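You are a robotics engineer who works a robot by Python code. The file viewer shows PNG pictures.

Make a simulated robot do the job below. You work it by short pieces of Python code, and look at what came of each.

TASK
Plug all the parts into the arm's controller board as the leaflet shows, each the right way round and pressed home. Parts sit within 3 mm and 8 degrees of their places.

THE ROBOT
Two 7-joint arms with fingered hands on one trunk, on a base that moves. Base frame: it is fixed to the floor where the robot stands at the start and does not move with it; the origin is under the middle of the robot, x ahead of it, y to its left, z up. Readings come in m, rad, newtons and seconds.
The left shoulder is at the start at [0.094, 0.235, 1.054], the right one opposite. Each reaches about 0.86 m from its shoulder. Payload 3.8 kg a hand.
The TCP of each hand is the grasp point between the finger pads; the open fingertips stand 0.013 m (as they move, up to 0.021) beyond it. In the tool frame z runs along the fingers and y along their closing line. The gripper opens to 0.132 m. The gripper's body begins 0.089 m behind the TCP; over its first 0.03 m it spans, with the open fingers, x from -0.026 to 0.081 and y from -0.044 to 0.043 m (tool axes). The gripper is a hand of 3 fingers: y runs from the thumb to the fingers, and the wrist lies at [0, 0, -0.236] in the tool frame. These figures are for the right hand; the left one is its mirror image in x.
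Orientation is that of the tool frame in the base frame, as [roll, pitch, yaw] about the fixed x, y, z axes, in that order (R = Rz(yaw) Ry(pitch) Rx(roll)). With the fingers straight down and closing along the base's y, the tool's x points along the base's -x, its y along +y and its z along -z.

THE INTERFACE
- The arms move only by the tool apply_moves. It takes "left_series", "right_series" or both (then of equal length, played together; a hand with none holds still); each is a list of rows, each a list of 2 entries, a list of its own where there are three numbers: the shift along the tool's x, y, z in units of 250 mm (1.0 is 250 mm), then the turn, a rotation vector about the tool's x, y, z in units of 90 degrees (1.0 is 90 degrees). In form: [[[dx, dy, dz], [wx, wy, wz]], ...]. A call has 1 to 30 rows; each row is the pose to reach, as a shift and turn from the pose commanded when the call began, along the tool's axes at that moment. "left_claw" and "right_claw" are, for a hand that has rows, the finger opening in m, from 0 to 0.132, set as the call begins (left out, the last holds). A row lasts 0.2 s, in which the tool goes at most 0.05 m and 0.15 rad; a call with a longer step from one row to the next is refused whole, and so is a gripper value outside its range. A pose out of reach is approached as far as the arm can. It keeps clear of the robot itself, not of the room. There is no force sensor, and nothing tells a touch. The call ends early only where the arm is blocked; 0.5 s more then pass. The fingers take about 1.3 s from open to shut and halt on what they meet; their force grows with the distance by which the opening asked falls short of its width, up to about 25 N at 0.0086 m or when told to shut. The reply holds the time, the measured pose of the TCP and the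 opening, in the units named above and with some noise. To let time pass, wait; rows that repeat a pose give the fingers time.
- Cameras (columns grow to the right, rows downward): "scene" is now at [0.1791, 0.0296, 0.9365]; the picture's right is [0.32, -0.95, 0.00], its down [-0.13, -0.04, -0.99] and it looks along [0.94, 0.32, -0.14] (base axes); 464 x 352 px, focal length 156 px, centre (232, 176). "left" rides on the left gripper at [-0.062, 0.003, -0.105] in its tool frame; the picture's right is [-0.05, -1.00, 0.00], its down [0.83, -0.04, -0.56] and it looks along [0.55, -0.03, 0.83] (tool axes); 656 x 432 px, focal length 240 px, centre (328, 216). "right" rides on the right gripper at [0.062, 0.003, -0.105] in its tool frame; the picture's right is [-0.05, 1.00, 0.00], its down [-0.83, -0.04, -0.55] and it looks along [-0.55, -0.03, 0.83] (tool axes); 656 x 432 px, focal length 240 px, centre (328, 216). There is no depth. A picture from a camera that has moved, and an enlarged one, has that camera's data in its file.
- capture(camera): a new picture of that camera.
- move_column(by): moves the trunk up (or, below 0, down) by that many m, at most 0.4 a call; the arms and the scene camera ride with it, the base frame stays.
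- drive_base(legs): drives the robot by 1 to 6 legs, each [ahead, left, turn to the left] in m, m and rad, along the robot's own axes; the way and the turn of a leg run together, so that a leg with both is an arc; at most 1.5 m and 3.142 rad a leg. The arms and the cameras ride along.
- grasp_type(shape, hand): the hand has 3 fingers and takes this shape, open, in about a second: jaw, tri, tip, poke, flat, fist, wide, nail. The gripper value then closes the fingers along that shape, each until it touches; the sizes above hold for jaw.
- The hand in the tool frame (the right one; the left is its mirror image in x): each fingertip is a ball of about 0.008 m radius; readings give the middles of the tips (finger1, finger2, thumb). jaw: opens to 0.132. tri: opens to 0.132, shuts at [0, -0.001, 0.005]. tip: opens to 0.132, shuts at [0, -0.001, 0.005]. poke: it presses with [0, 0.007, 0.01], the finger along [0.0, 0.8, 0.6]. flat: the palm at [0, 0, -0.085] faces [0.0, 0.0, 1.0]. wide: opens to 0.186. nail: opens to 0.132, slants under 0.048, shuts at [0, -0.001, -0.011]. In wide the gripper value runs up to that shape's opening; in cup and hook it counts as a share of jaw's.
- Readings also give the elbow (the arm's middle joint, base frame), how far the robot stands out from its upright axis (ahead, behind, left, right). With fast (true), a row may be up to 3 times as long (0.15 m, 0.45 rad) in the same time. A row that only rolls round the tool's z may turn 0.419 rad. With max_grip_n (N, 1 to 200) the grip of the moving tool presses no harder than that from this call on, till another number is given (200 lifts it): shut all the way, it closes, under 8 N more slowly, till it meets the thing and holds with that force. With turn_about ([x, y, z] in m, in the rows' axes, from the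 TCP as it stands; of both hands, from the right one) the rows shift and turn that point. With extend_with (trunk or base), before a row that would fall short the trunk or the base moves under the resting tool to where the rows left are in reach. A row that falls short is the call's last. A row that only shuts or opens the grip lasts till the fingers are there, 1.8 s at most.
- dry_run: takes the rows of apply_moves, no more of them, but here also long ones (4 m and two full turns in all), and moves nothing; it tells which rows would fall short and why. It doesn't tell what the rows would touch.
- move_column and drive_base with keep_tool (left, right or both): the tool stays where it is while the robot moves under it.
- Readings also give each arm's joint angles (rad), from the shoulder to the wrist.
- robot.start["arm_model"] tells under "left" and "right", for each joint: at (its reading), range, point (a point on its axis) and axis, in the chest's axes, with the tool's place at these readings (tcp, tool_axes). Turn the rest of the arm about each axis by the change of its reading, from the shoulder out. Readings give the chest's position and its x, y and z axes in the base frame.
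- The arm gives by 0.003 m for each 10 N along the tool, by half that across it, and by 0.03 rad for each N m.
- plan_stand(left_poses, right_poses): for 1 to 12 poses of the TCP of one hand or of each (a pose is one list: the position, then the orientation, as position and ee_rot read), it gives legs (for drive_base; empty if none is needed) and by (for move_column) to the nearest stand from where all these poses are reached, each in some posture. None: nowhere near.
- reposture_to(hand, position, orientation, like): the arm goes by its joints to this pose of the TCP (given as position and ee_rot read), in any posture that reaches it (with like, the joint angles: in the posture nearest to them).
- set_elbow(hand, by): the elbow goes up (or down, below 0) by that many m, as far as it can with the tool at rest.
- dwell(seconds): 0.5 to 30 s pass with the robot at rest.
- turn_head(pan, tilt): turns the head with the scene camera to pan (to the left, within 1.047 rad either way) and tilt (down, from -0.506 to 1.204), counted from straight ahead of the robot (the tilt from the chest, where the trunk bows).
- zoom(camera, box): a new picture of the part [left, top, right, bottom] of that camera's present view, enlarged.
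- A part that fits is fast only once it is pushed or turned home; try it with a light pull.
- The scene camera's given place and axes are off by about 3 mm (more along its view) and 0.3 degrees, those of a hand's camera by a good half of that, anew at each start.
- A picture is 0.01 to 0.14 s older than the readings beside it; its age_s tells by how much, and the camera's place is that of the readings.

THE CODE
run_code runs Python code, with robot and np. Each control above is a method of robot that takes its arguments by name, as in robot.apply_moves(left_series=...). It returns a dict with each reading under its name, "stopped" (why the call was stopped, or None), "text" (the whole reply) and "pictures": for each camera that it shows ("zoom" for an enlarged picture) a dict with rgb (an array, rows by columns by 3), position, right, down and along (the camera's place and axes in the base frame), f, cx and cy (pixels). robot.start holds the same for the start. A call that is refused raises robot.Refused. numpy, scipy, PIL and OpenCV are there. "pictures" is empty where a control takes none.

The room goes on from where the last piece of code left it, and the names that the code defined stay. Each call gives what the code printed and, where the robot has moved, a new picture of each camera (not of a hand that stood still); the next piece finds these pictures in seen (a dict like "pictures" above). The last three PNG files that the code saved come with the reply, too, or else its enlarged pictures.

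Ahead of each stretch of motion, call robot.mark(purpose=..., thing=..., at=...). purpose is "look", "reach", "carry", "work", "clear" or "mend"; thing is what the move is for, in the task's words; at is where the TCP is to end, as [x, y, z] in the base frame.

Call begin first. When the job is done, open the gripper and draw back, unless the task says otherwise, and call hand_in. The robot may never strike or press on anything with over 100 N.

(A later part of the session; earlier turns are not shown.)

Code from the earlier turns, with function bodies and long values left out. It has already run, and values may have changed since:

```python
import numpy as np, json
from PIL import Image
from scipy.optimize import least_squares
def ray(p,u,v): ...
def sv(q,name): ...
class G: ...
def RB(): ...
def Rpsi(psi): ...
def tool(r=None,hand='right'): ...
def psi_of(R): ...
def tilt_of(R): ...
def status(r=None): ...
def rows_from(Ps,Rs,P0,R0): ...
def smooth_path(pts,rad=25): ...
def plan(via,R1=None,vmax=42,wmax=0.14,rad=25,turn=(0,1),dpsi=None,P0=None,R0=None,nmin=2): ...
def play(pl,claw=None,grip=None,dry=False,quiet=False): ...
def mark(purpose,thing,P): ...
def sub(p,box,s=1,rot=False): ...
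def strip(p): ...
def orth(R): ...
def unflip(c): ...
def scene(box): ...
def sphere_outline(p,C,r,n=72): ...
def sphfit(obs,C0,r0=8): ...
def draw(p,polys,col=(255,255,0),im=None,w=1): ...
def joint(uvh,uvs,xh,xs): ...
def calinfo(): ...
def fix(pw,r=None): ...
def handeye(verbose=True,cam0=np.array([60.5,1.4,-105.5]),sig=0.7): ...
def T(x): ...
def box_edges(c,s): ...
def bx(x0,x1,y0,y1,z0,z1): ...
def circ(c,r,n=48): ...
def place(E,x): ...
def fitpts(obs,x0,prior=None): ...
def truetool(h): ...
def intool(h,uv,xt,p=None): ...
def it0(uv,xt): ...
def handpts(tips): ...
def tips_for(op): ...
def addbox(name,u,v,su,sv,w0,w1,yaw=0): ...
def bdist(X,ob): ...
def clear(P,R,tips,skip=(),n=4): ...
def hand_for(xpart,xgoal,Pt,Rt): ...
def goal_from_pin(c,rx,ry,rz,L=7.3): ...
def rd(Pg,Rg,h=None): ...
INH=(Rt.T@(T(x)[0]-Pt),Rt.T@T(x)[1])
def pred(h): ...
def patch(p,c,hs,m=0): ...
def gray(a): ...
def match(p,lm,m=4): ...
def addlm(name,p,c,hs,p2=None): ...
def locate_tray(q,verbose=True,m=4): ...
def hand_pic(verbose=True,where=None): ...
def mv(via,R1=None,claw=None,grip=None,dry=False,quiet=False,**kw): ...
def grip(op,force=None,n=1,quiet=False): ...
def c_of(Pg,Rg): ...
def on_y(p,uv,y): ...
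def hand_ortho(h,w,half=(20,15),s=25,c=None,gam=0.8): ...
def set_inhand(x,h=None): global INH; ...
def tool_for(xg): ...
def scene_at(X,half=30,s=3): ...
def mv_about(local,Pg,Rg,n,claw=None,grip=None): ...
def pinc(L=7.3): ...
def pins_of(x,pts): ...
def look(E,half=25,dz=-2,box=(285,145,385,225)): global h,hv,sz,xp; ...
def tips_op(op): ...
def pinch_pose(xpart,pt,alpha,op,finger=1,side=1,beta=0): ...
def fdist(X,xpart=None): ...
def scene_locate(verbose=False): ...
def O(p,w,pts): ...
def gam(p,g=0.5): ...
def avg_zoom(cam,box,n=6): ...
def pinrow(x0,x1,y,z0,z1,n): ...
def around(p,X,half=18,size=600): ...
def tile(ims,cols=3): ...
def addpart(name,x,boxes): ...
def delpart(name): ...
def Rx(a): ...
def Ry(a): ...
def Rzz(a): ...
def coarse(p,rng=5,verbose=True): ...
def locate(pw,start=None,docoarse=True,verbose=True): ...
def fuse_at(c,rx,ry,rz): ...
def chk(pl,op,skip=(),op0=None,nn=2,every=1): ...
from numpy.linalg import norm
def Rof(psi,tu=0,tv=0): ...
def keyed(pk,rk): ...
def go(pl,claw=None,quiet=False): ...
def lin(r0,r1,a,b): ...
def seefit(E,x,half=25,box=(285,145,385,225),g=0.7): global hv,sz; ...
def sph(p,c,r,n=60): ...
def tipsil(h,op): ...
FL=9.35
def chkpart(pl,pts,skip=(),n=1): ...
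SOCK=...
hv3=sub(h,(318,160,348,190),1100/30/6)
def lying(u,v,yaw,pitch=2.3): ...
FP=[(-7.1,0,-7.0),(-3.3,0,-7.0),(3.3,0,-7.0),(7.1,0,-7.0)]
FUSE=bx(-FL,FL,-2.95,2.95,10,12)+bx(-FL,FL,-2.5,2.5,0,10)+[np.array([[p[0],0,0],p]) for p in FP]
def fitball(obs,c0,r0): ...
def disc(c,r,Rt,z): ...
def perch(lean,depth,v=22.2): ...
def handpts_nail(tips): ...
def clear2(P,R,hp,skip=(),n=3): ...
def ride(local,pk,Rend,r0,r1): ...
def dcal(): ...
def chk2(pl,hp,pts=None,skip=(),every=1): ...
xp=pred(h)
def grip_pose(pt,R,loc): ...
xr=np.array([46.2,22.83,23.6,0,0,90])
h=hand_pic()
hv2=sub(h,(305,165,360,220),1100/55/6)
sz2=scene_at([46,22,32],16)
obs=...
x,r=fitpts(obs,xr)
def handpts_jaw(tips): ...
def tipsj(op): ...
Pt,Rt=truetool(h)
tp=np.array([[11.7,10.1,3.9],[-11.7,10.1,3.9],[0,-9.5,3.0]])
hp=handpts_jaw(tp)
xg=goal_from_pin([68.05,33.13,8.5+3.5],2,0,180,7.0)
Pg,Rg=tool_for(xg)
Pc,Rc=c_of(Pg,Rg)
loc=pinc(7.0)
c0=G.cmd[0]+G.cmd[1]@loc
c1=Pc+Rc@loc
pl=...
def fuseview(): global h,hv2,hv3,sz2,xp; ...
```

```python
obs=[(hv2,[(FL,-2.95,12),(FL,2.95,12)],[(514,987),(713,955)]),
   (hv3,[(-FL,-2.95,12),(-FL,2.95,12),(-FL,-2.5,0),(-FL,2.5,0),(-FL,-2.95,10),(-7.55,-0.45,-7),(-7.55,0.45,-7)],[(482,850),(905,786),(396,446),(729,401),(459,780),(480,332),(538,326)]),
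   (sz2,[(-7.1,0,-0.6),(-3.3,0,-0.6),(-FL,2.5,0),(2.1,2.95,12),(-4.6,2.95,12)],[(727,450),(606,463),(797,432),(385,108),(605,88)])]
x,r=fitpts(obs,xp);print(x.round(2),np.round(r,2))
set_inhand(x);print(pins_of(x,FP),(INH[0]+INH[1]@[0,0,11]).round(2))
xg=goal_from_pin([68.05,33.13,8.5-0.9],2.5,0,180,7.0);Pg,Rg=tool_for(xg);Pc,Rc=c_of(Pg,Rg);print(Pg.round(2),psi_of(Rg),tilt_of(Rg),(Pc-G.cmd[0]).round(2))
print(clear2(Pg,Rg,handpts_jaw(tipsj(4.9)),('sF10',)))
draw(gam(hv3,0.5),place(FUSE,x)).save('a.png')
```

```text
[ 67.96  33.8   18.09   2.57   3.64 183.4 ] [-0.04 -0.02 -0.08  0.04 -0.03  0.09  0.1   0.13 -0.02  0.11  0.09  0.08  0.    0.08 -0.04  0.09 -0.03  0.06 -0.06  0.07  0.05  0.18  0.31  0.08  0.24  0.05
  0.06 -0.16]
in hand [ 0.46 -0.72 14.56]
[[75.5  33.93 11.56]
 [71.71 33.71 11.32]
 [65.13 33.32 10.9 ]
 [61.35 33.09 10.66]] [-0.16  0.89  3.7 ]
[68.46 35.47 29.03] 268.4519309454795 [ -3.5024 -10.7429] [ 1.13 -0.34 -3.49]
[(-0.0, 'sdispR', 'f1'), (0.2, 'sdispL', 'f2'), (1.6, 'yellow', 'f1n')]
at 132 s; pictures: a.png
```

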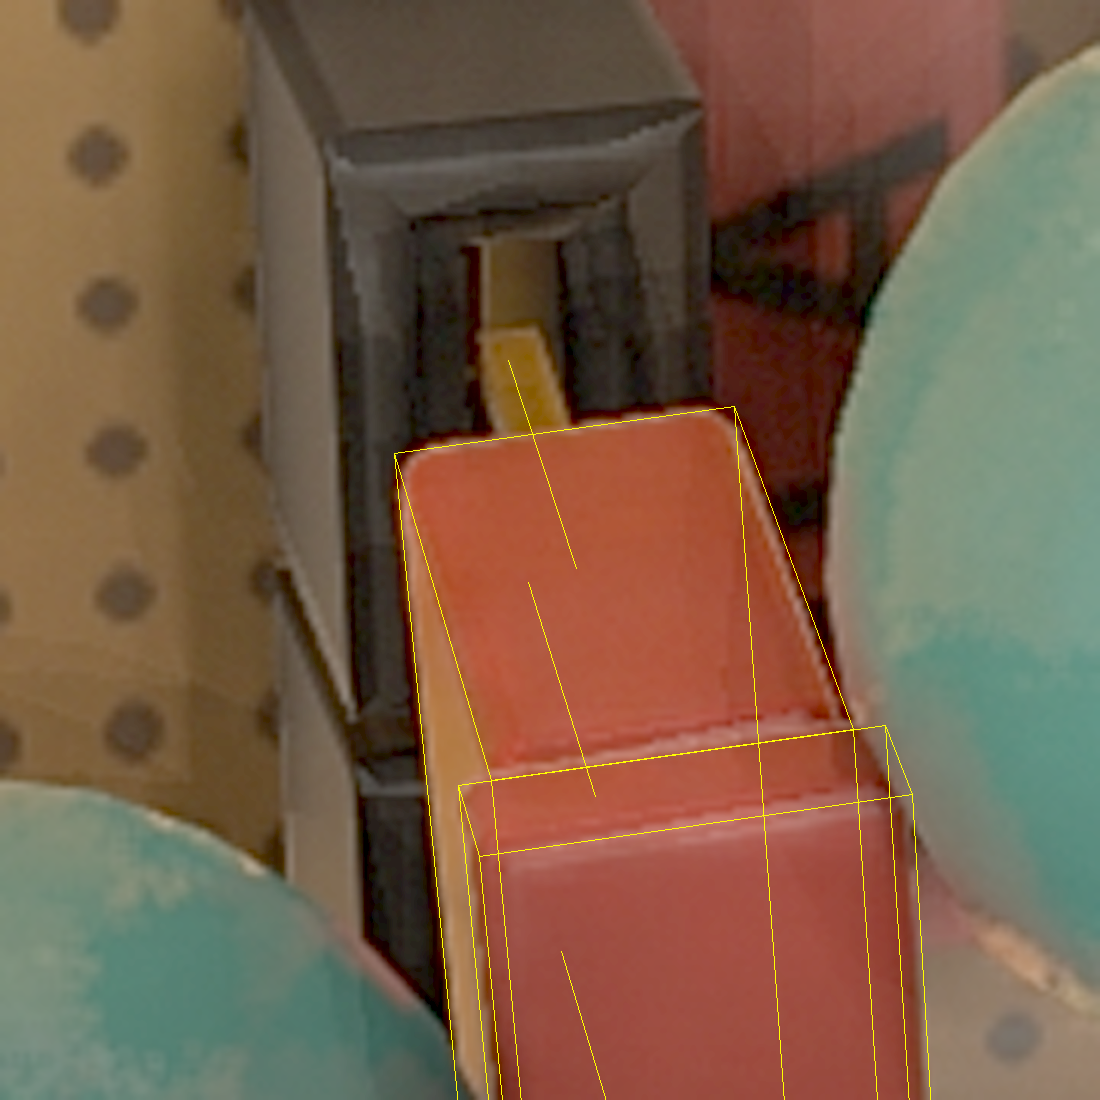

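```python
P0,R0=G.cmd;Pc=P0+[0.7,-0.1,-3.3];a0=[psi_of(R0),*tilt_of(R0)];a1=[psi_of(Rc),*tilt_of(Rc)]
pl=keyed([(2,np.r_[Pc[:2],P0[2]-0.8]),(4,Pc)],lin(0,2,a0,a1))
mark('work','red fuse',Pc)
go(pl)
fuseview()
```

```text
rows 4 max step 1.4 mm 0.043 rad
t 133.7 P [68.43 37.57 29.52] psi 268.47 tilt [ -3.38 -10.85] open 6.4 stopped None q [ 1.95  0.85 -1.13  1.63  1.79 -1.72 -1.86]
board fix nh 2600 dpos [ 0.39 -1.82 -0.03] drot [1.4 1.  0.5]
true tool [68.72 35.86 29.53] psi 268.52 tilt [ -3.44 -10.77] true-cmd [0.29 0.15 2.7 ]
[  68.33   33.82   15.09    2.52    0.05 -179.93] [[75.44, 33.52, 8.11], [71.64, 33.52, 8.1], [65.04, 33.51, 8.1], [61.24, 33.5, 8.09]] [[12.3, 10.9, 5.4], [-11.7, 11.0, 4.5], [0.2, -10.1, 3.7]]
at 134 s; pictures: scene, right, a.png, b.png, c.png
```

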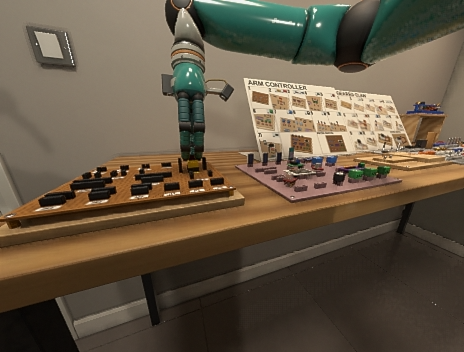

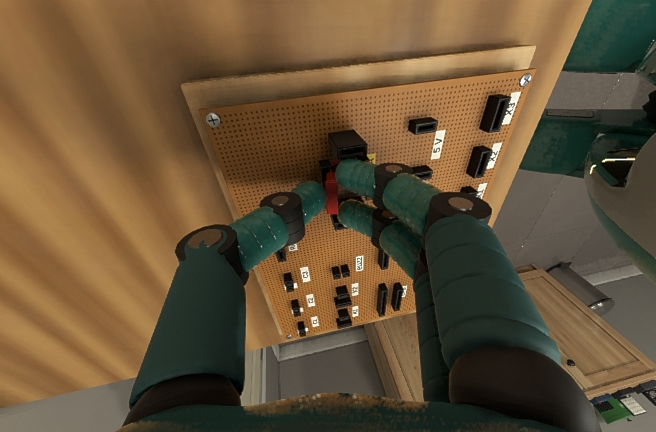

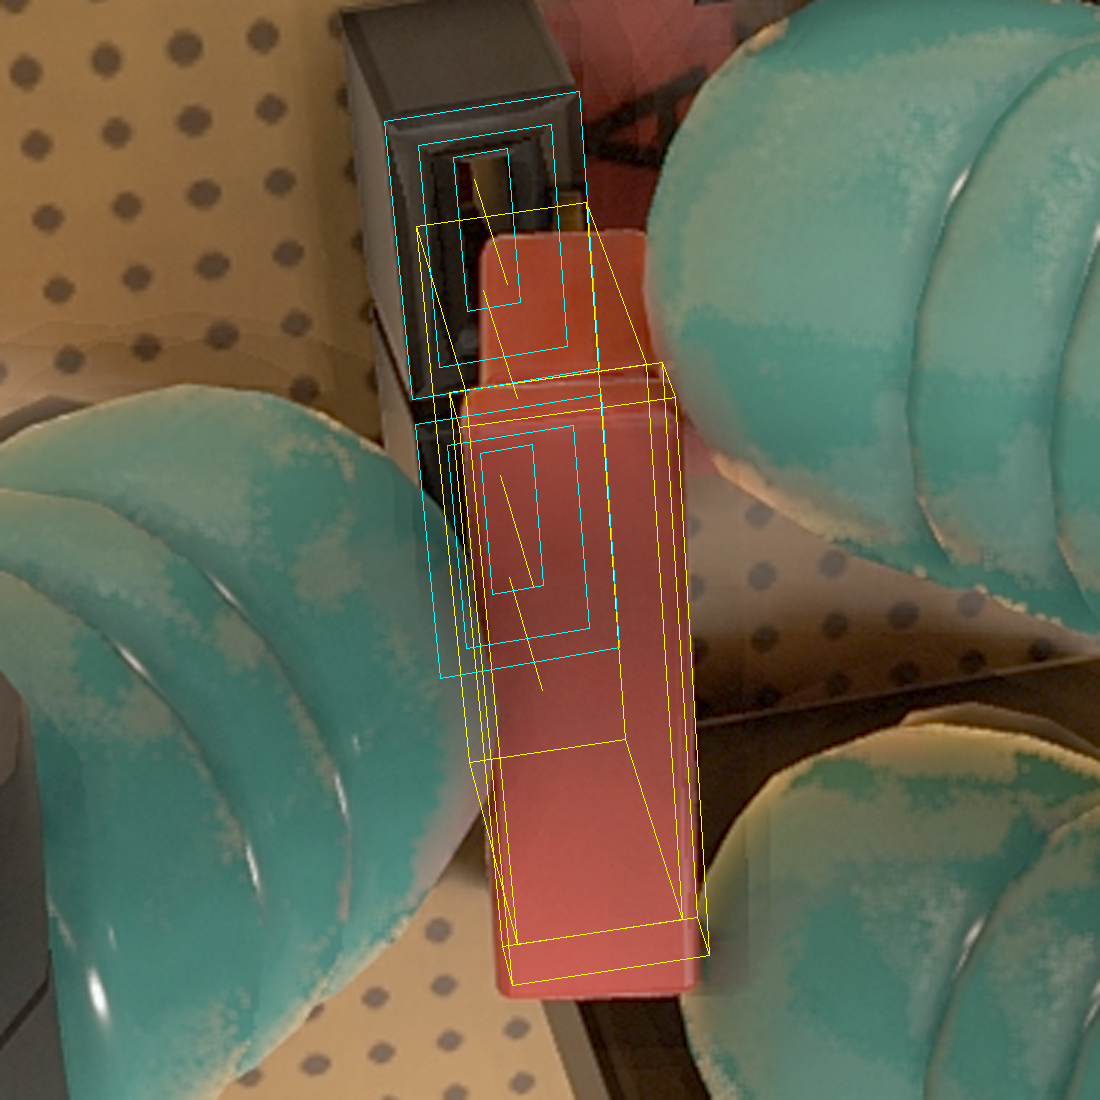

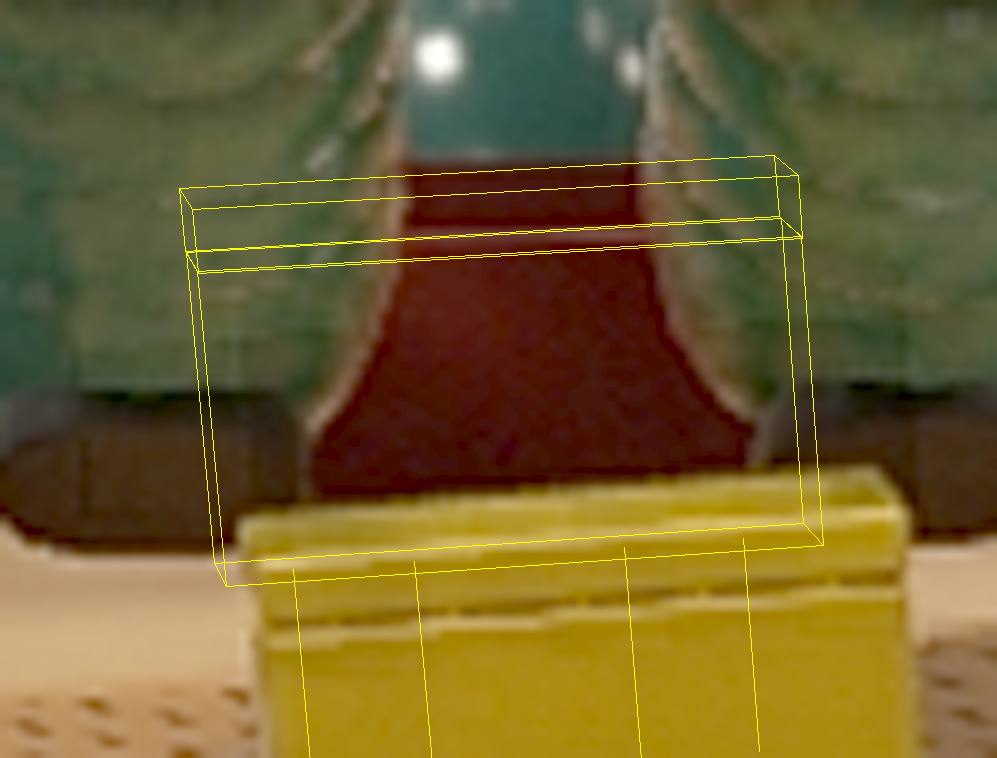

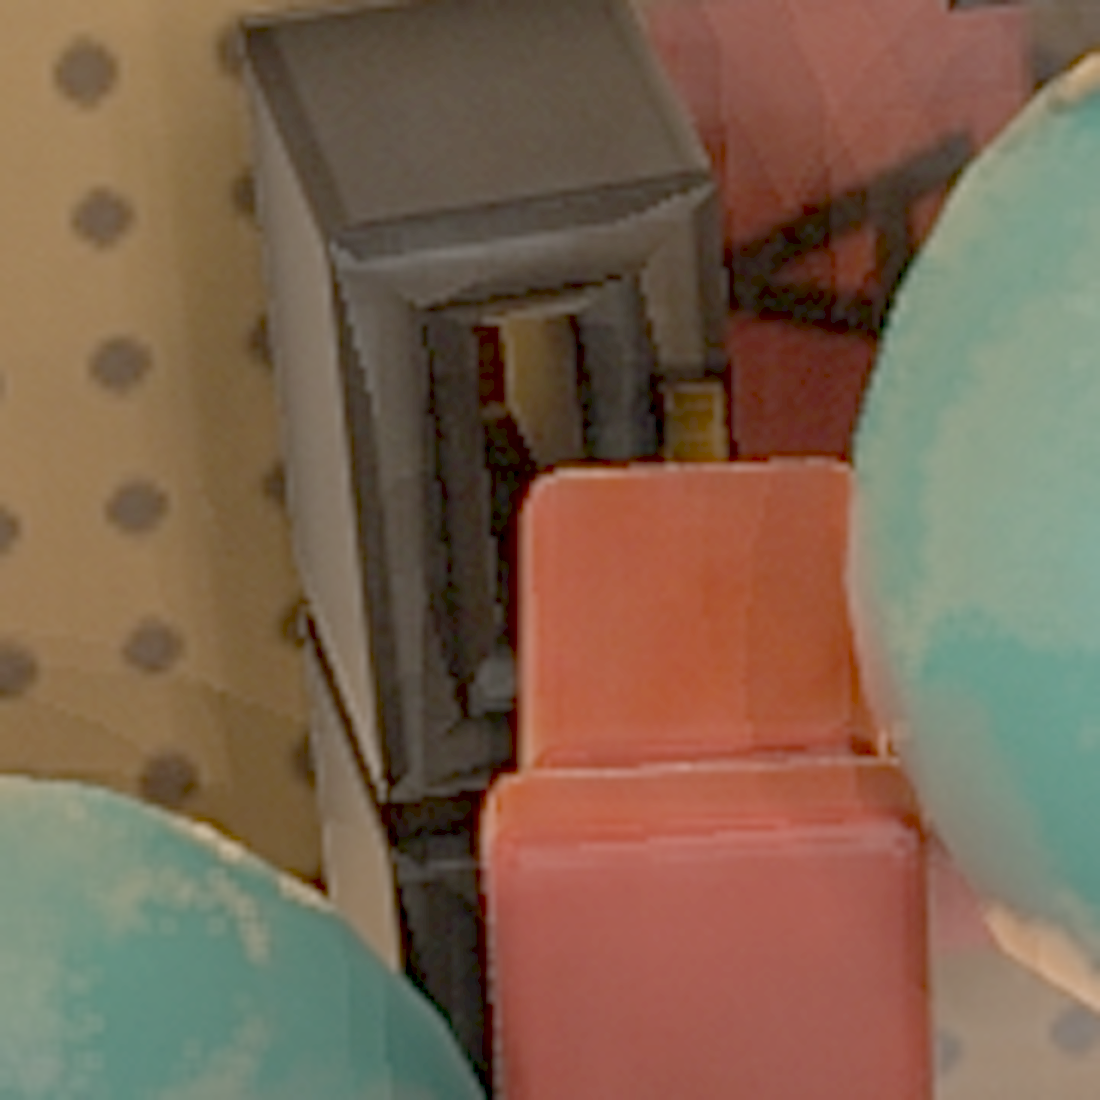

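```python
obs=[(hv2,[(FL,-2.95,12),(FL,2.95,12)],[(498,999),(702,993)]),
   (hv3,[(-FL,-2.95,12),(-FL,2.95,12),(-FL,-2.5,0),(-FL,-2.95,10),(-7.55,-0.45,-7),(-7.55,0.45,-7)],[(482,845),(928,828),(524,472),(486,772),(666,386),(724,382)]),
   (sz2,[(2.1,2.95,12),(-4.3,2.95,12),(2.1,2.95,10),(-4.3,2.95,10)],[(412,163),(632,158),(412,227),(635,222)])]
x,r=fitpts(obs,xp);print(x.round(2),np.round(r,2))
set_inhand(x);print(pins_of(x,FP),(INH[0]+INH[1]@[0,0,11]).round(2),INH[1].round(3))
Pt,Rt=truetool(h)
def ballfit1(p,pts,r,c0):
    def f(c): return [norm(np.cross(c-o,d))-r for o,d in (ray(p,*q) for q in pts)]
    return f
def tipfit(p,pts,r,x0,guess):
    "ball of known radius and known tool x: y and z from one silhouette"
    Pt,Rt=truetool(G.h)
    s=least_squares(lambda yz:[norm(np.cross(Pt+Rt@np.r_[x0,yz]-o,d))-r for o,d in (ray(p,*q) for q in pts)],guess);return np.r_[x0,s.x]
tt=np.array([tipfit(hv2,[(645,270),(655,205),(690,110),(655,345),(715,455)],7.5,11.7,[10,5]),tipfit(hv2,[(680,1000),(697,885),(740,800),(810,752),(690,1060)],7.5,-11.7,[10,5]),tipfit(hv2,[(190,384),(310,405),(395,465),(455,545),(450,860)],8.5,0,[-10,3])])
print(tt.round(2),[(Pt+Rt@a).round(1).tolist() for a in tt]);print(clear2(Pt,Rt,handpts_jaw(tt),('sF10',)))
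t,Rp=T(x)
for a in tt: print('tip in fuse frame',(Rp.T@(Pt+Rt@a-t)).round(1))
draw(gam(hv2,0.6),place(FUSE,x)+[sph(h,Pt+Rt@a,r_) for a,r_ in zip(tt,(7.5,7.5,8.5))]).save('a.png')
```

```text
[  67.61   32.34   15.83   10.95   -2.29 -182.08] [-0.02  0.04 -0.09 -0.02  0.07  0.07 -0.03  0.05  0.01  0.04  0.03  0.16  0.01 -0.    0.02  0.02  0.25 -0.01 -0.15  0.09  0.35 -0.02 -0.15  0.07]
in hand [-0.24  0.88 14.16]
[[74.38 30.77  8.68]
 [70.59 30.91  8.83]
 [64.   31.15  9.1 ]
 [60.2  31.28  9.25]] [-0.39  0.89  3.16] [[-1.    -0.003 -0.014]
 [-0.003  1.     0.   ]
 [ 0.014  0.    -1.   ]]
[[ 11.7   10.51   4.77]
 [-11.7   10.72   5.85]
 [  0.   -10.1    4.21]] [[79.8, 24.2, 26.2], [56.4, 24.7, 26.5], [68.7, 45.0, 23.5]]
[(-0.0, 'sdispR', 'f1'), (0.3, 'sdispL', 'f2'), (2.3, 'yellow', 'f1n')]
tip in fuse frame [-12.1   9.6   9.2]
tip in fuse frame [11.3  9.9  8.5]
tip in fuse frame [ -0.4 -11.    9.9]
at 134 s; pictures: a.png
```

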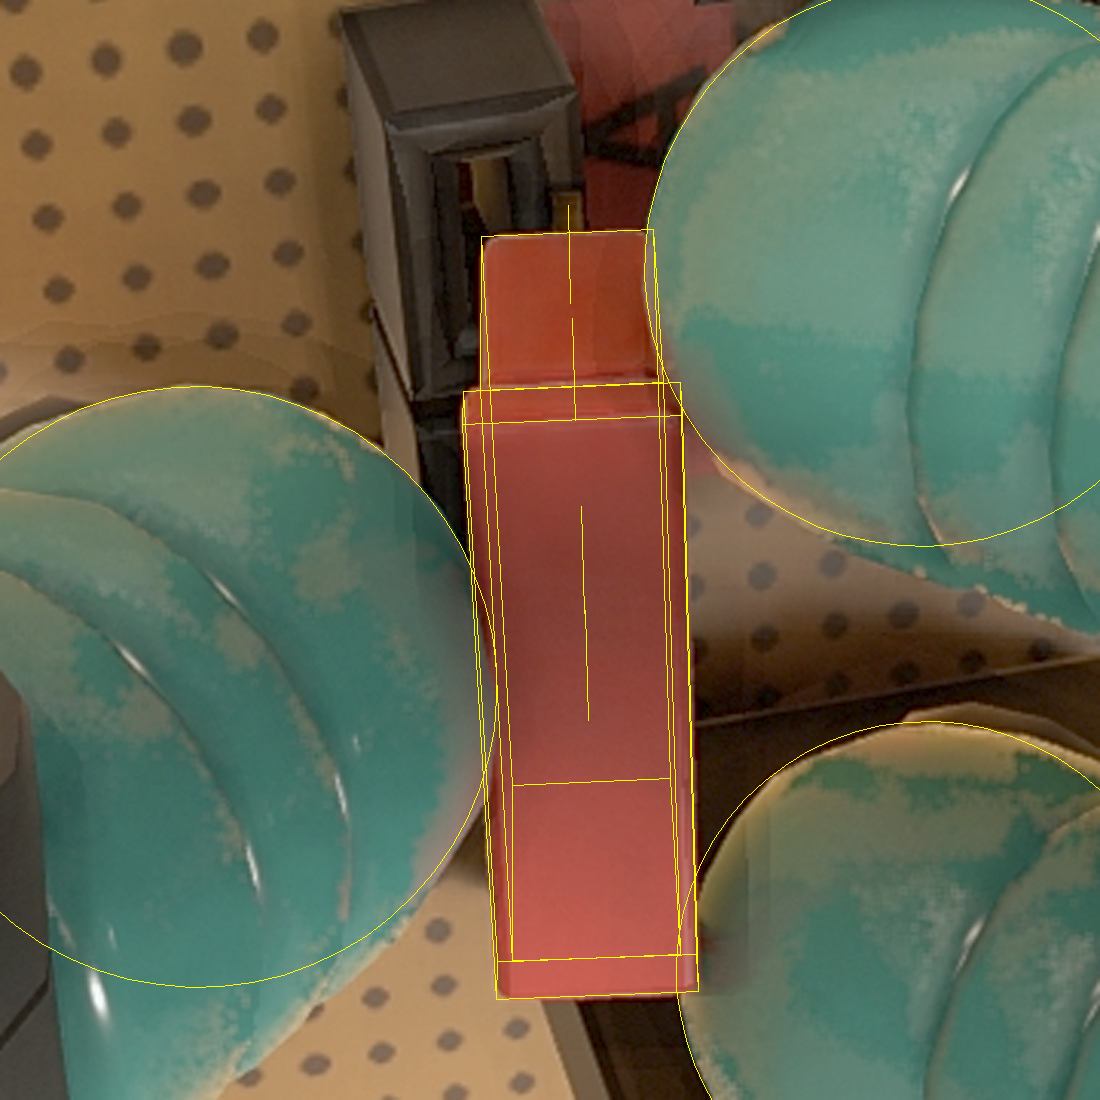

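```python
xg=goal_from_pin([68.05,14.5,18.8],19,0,180,7.0);Pg,Rg=tool_for(xg);Pc,Rc=c_of(Pg,Rg);print(Pg.round(1),psi_of(Rg),tilt_of(Rg))
Pc=Pc+[0,0,-0.3]
loc=pinc(7.0);c0=G.cmd[0]+G.cmd[1]@loc;c1=Pc+Rc@loc
# hook point, push 4.7 mm on, then back to above the socket (the blades then hang 4.7 mm further back in the hand)
back=np.array([0,33.13-14.5-4.7,8.5+3.0-17.9])
pl=ride(loc,[(1,c0+[0.2,-0.5,4]),(3,c1+[0,6,0]),(4,c1+[0,1.5,0]),(6,c1+[0,-4.0,0]),(7,c1+[0,-4.7,0]),(8,c1+[0,-2,0]),(10,c1+back*[1,0.95,0.25]),(12,c1+back)],Rc,0,3)
hp=handpts_jaw(tt);chk2(pl,hp)
print(robot.dry_run(right_series=rows_from(*pl))['text'][:60])
Image.new('RGB',(8,8)).save('a.png')
```

```text
[68.5 22.2 38.5] 270.15454640031186 [ -0.8006 -18.6599]
rows 12 max step 8.4 mm 0.076 rad
0 [68.7 36.1 33.4] [(2.0, 'sdispL', 'f2n'), (2.1, 'sdispR', 'f1n')] 
1 [68.5 33.5 36.5] [(4.4, 'sdispR', 'f1n'), (4.5, 'sdispL', 'f2n')] 
2 [68.5 28.2 38.2] [(6.0, 'sdispL', 'f2n'), (6.4, 'sdispR', 'f1n')] 
3 [68.5 23.7 38.2] [(6.7, 'sdispL', 'f2n'), (6.8, 'yellow', 'f2n')] 
4 [68.5 20.4 38.2] [(7.3, 'yellow', 'f2n'), (7.5, 'sdispL', 'f2')] 
5 [68.5 18.2 38.2] [(7.6, 'yellow', 'th'), (7.9, 'sdispL', 'f2')] 
6 [68.5 17.5 38.2] [(7.1, 'yellow', 'th'), (8.2, 'sdispL', 'f2')] 
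7 [68.5 20.2 38.2] [(7.4, 'yellow', 'f2n'), (7.5, 'sdispL', 'f2')] 
8 [68.5 28.6 37.7] [(5.7, 'sdispL', 'f2n'), (5.9, 'sdispR', 'f1n')] 
9 [68.5 35.5 36.6] [(4.8, 'sdispR', 'f1n'), (4.9, 'sdispL', 'f2n')] 
10 [68.5 36.  33.9] [(3.2, 'sdispR', 'f1n'), (3.4, 'sdispL', 'f2n')] 
11 [68.5 36.2 31.8] [(1.9, 'sdispR', 'f1n'), (2.4, 'sdispL', 'f2')] 
every row is in reach
right fingertips at the last pose, as
at 134 s; pictures: scene, a.png
```

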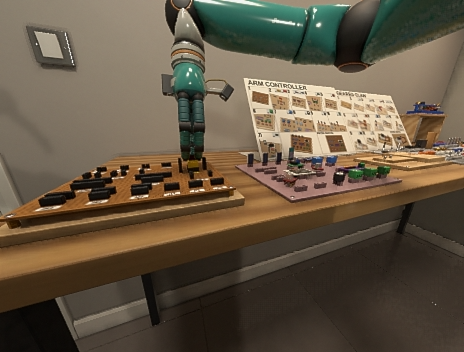

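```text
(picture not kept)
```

```python
import inspect
print(np.round(np.array(pl[0]),2))
print([ (round(psi_of(R),1), np.round(tilt_of(R),1)) for R in pl[1]])
print(G.cmd)
fuseview()
```

```text
[[68.39 35.95 30.66]
 [68.23 33.35 33.84]
 [68.19 28.08 35.51]
 [68.19 23.58 35.51]
 [68.19 20.21 35.51]
 [68.19 18.08 35.51]
 [68.19 17.38 35.51]
 [68.19 20.08 35.51]
 [68.19 28.47 35.01]
 [68.19 35.31 33.91]
 [68.19 35.83 31.21]
 [68.19 36.01 29.11]]
[(np.float64(268.9), array([ -2.6, -12.6])), (np.float64(269.7), array([ -1.3, -16.5])), (np.float64(270.1), array([ -0.6, -18.5])), (np.float64(270.1), array([ -0.6, -18.5])), (np.float64(270.1), array([ -0.6, -18.5])), (np.float64(270.1), array([ -0.6, -18.5])), (np.float64(270.1), array([ -0.6, -18.5])), (np.float64(270.1), array([ -0.6, -18.5])), (np.float64(270.1), array([ -0.6, -18.5])), (np.float64(270.1), array([ -0.6, -18.5])), (np.float64(270.1), array([ -0.6, -18.5])), (np.float64(270.1), array([ -0.6, -18.5]))]
(array([68.4313, 35.7158, 26.8327]), array([[ 0.9981, -0.0268, -0.0563],
       [-0.0367, -0.9822, -0.1844],
       [-0.0504,  0.1861, -0.9812]]))
board fix nh 2596 dpos [ 0.39 -1.82 -0.03] drot [1.4 1.  0.5]
true tool [68.72 35.87 29.53] psi 268.52 tilt [ -3.44 -10.77] true-cmd [0.29 0.15 2.7 ]
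[ 67.61  32.34  15.83  10.95  -2.29 177.92] [[74.38, 30.77, 8.68], [70.59, 30.91, 8.83], [63.99, 31.15, 9.1], [60.2, 31.28, 9.25]] [[12.3, 10.9, 5.4], [-11.7, 11.0, 4.5], [0.2, -10.1, 3.7]]
at 134 s; pictures: a.png, b.png, c.png
```

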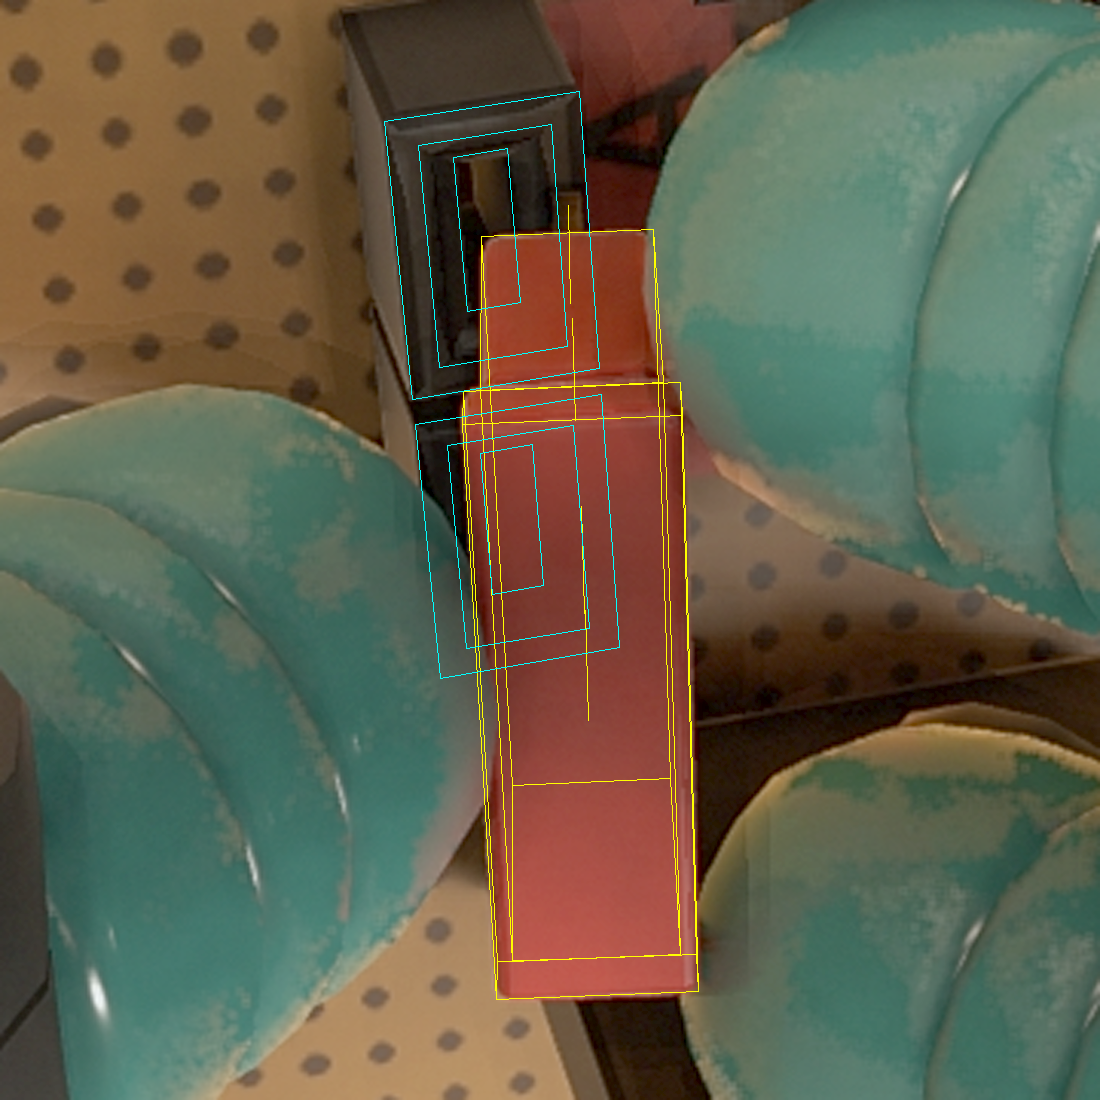

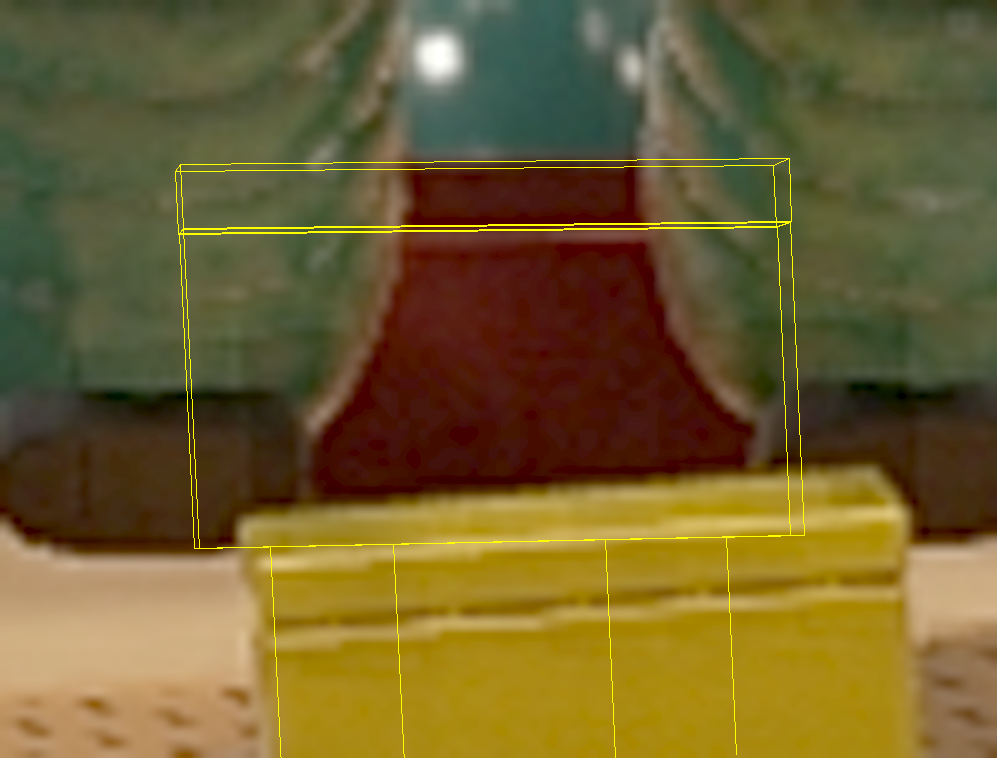

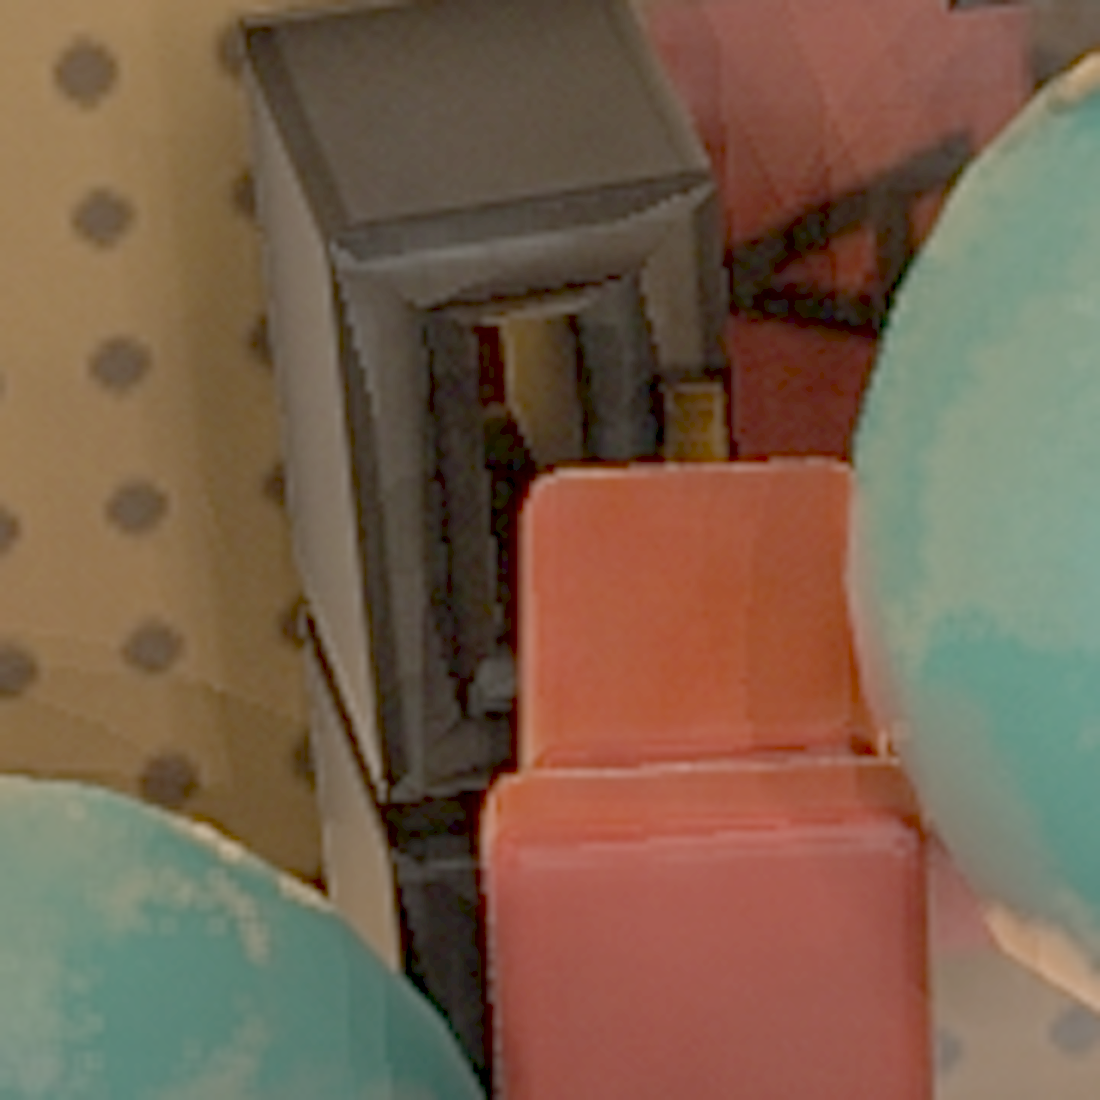

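```python
mark('mend','red fuse',pl[0][-1]); go(pl); fuseview()
```

```text
t 136.4 P [69.19 36.69 31.32] psi 270.16 tilt [ -0.61 -18.6 ] open 3.6 stopped None q [ 2.02  0.79 -1.22  1.46  1.92 -1.79 -1.97]
board fix nh 2681 dpos [-1.01 -0.6  -0.38] drot [0.  1.3 1.1]
true tool [68.09 36.02 31.01] psi 270.25 tilt [ -0.66 -18.6 ] true-cmd [-0.1   0.01  1.9 ]
[  67.69   30.59   17.91   18.93    0.1  -179.87] [[74.81, 28.33, 11.3], [71.01, 28.32, 11.29], [64.41, 28.31, 11.28], [60.61, 28.3, 11.27]] [[12.3, 10.9, 5.4], [-12.0, 10.8, 5.1], [0.2, -10.1, 3.7]]
at 136 s; pictures: scene, right, a.png, b.png, c.png
```

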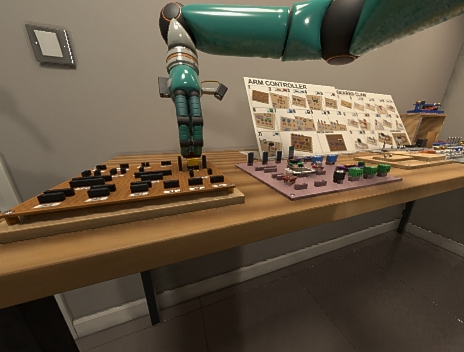

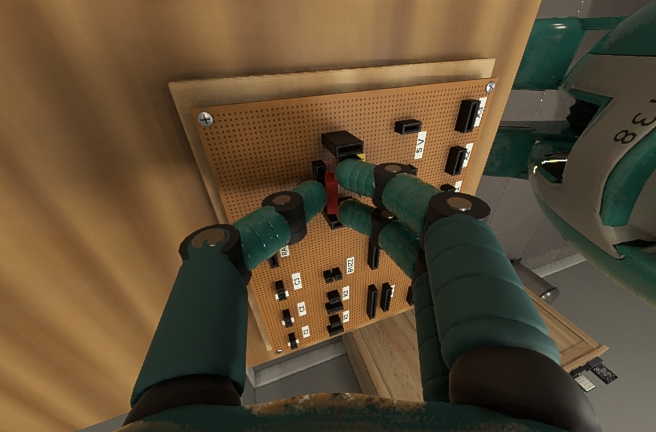

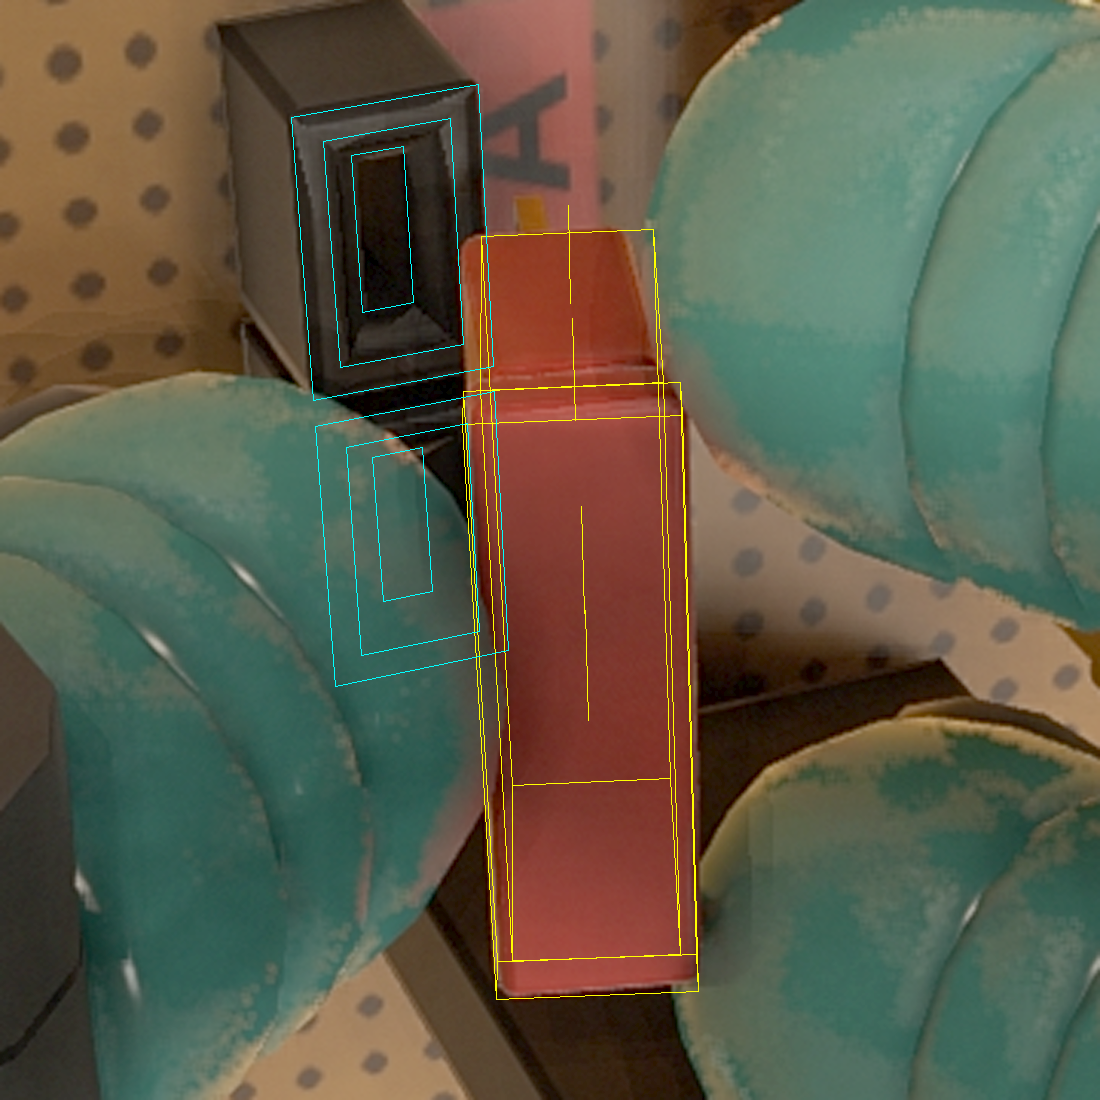

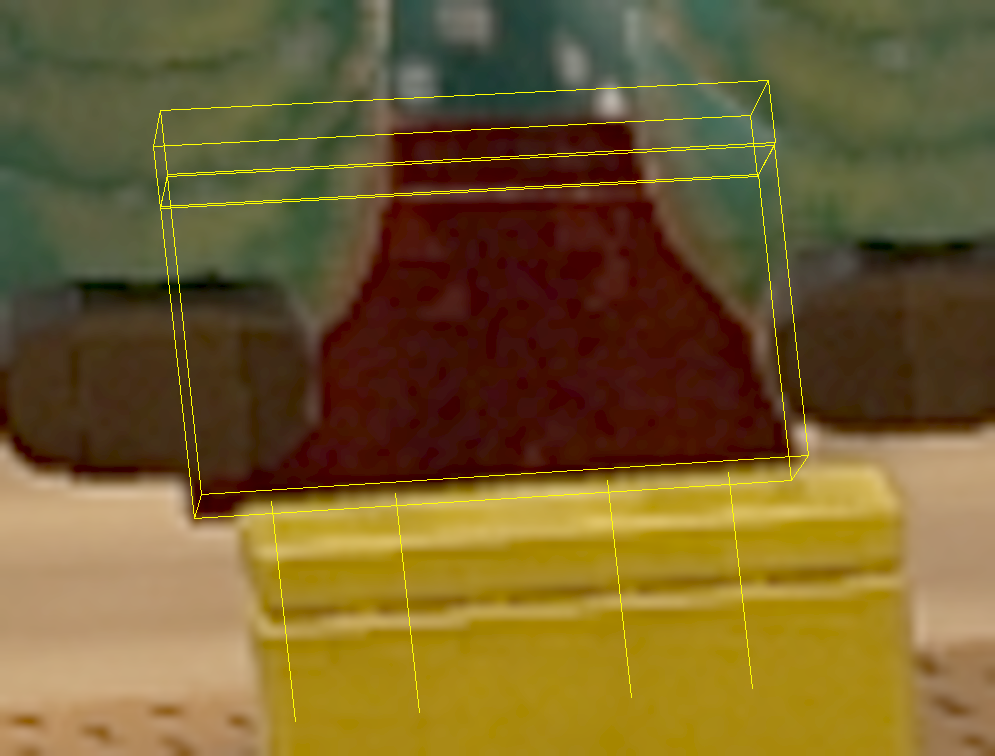

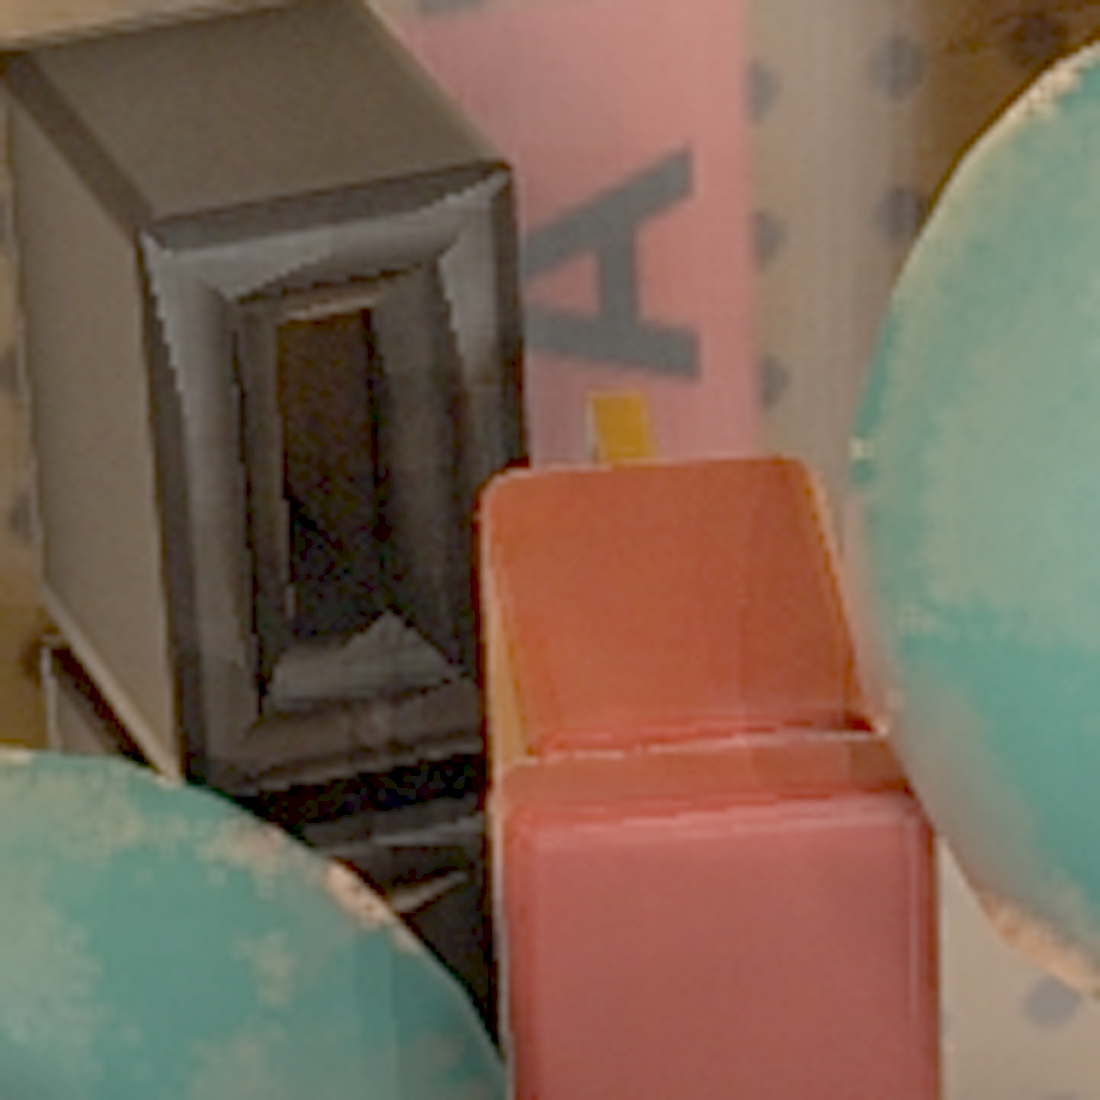

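```python
print(FUSE[:3] if isinstance(FUSE,list) else type(FUSE)); print(FP)
obs=[(hv3,[[-7.1,0,-7.0],[-FL,-2.5,0],[-FL,2.5,0],[-FL,-2.95,12],[-FL,2.95,12]],[[617,395],[474,476],[812,454],[497,815],[935,788]]),
     (hv2,[[FL,-2.95,12],[FL,2.95,12]],[[497,999],[701,991]]),
     (sz2,[[0,2.95,12]],[[478,128]])]
x1,res=fitpts(obs[:2],xp,prior=[1,1,0.7,20,10,10]);print(x1.round(2),res.round(2),pins_of(x1,FP).tolist())
draw(hv2,SOCK,col=(0,255,255),im=draw(gam(hv2,0.6),place(FUSE,x1))).save('a.png')
draw(gam(sz2,0.55),place(FUSE,x1)).save('b.png')
draw(gam(hv3,0.45),place(FUSE,x1)).save('c.png')
```

```text
[array([[-9.35, -2.95, 10.  ],
       [ 9.35, -2.95, 10.  ]]), array([[-9.35, -2.95, 12.  ],
       [ 9.35, -2.95, 12.  ]]), array([[-9.35,  2.95, 10.  ],
       [ 9.35,  2.95, 10.  ]])]
[(-7.1, 0, -7.0), (-3.3, 0, -7.0), (3.3, 0, -7.0), (7.1, 0, -7.0)]
[  68.09   31.52   18.21   14.81   -0.92 -180.62] [-0.02  0.27 -0.   -0.14  0.08 -0.16 -0.02  0.12  0.01  0.08  0.01  0.02 -0.04 -0.18  0.06  0.14  0.06 -0.03 -0.02 -0.01] [[75.06, 29.65, 11.33], [71.26, 29.69, 11.39], [64.66, 29.76, 11.5], [60.86, 29.8, 11.56]]
at 136 s; pictures: a.png, b.png, c.png
```

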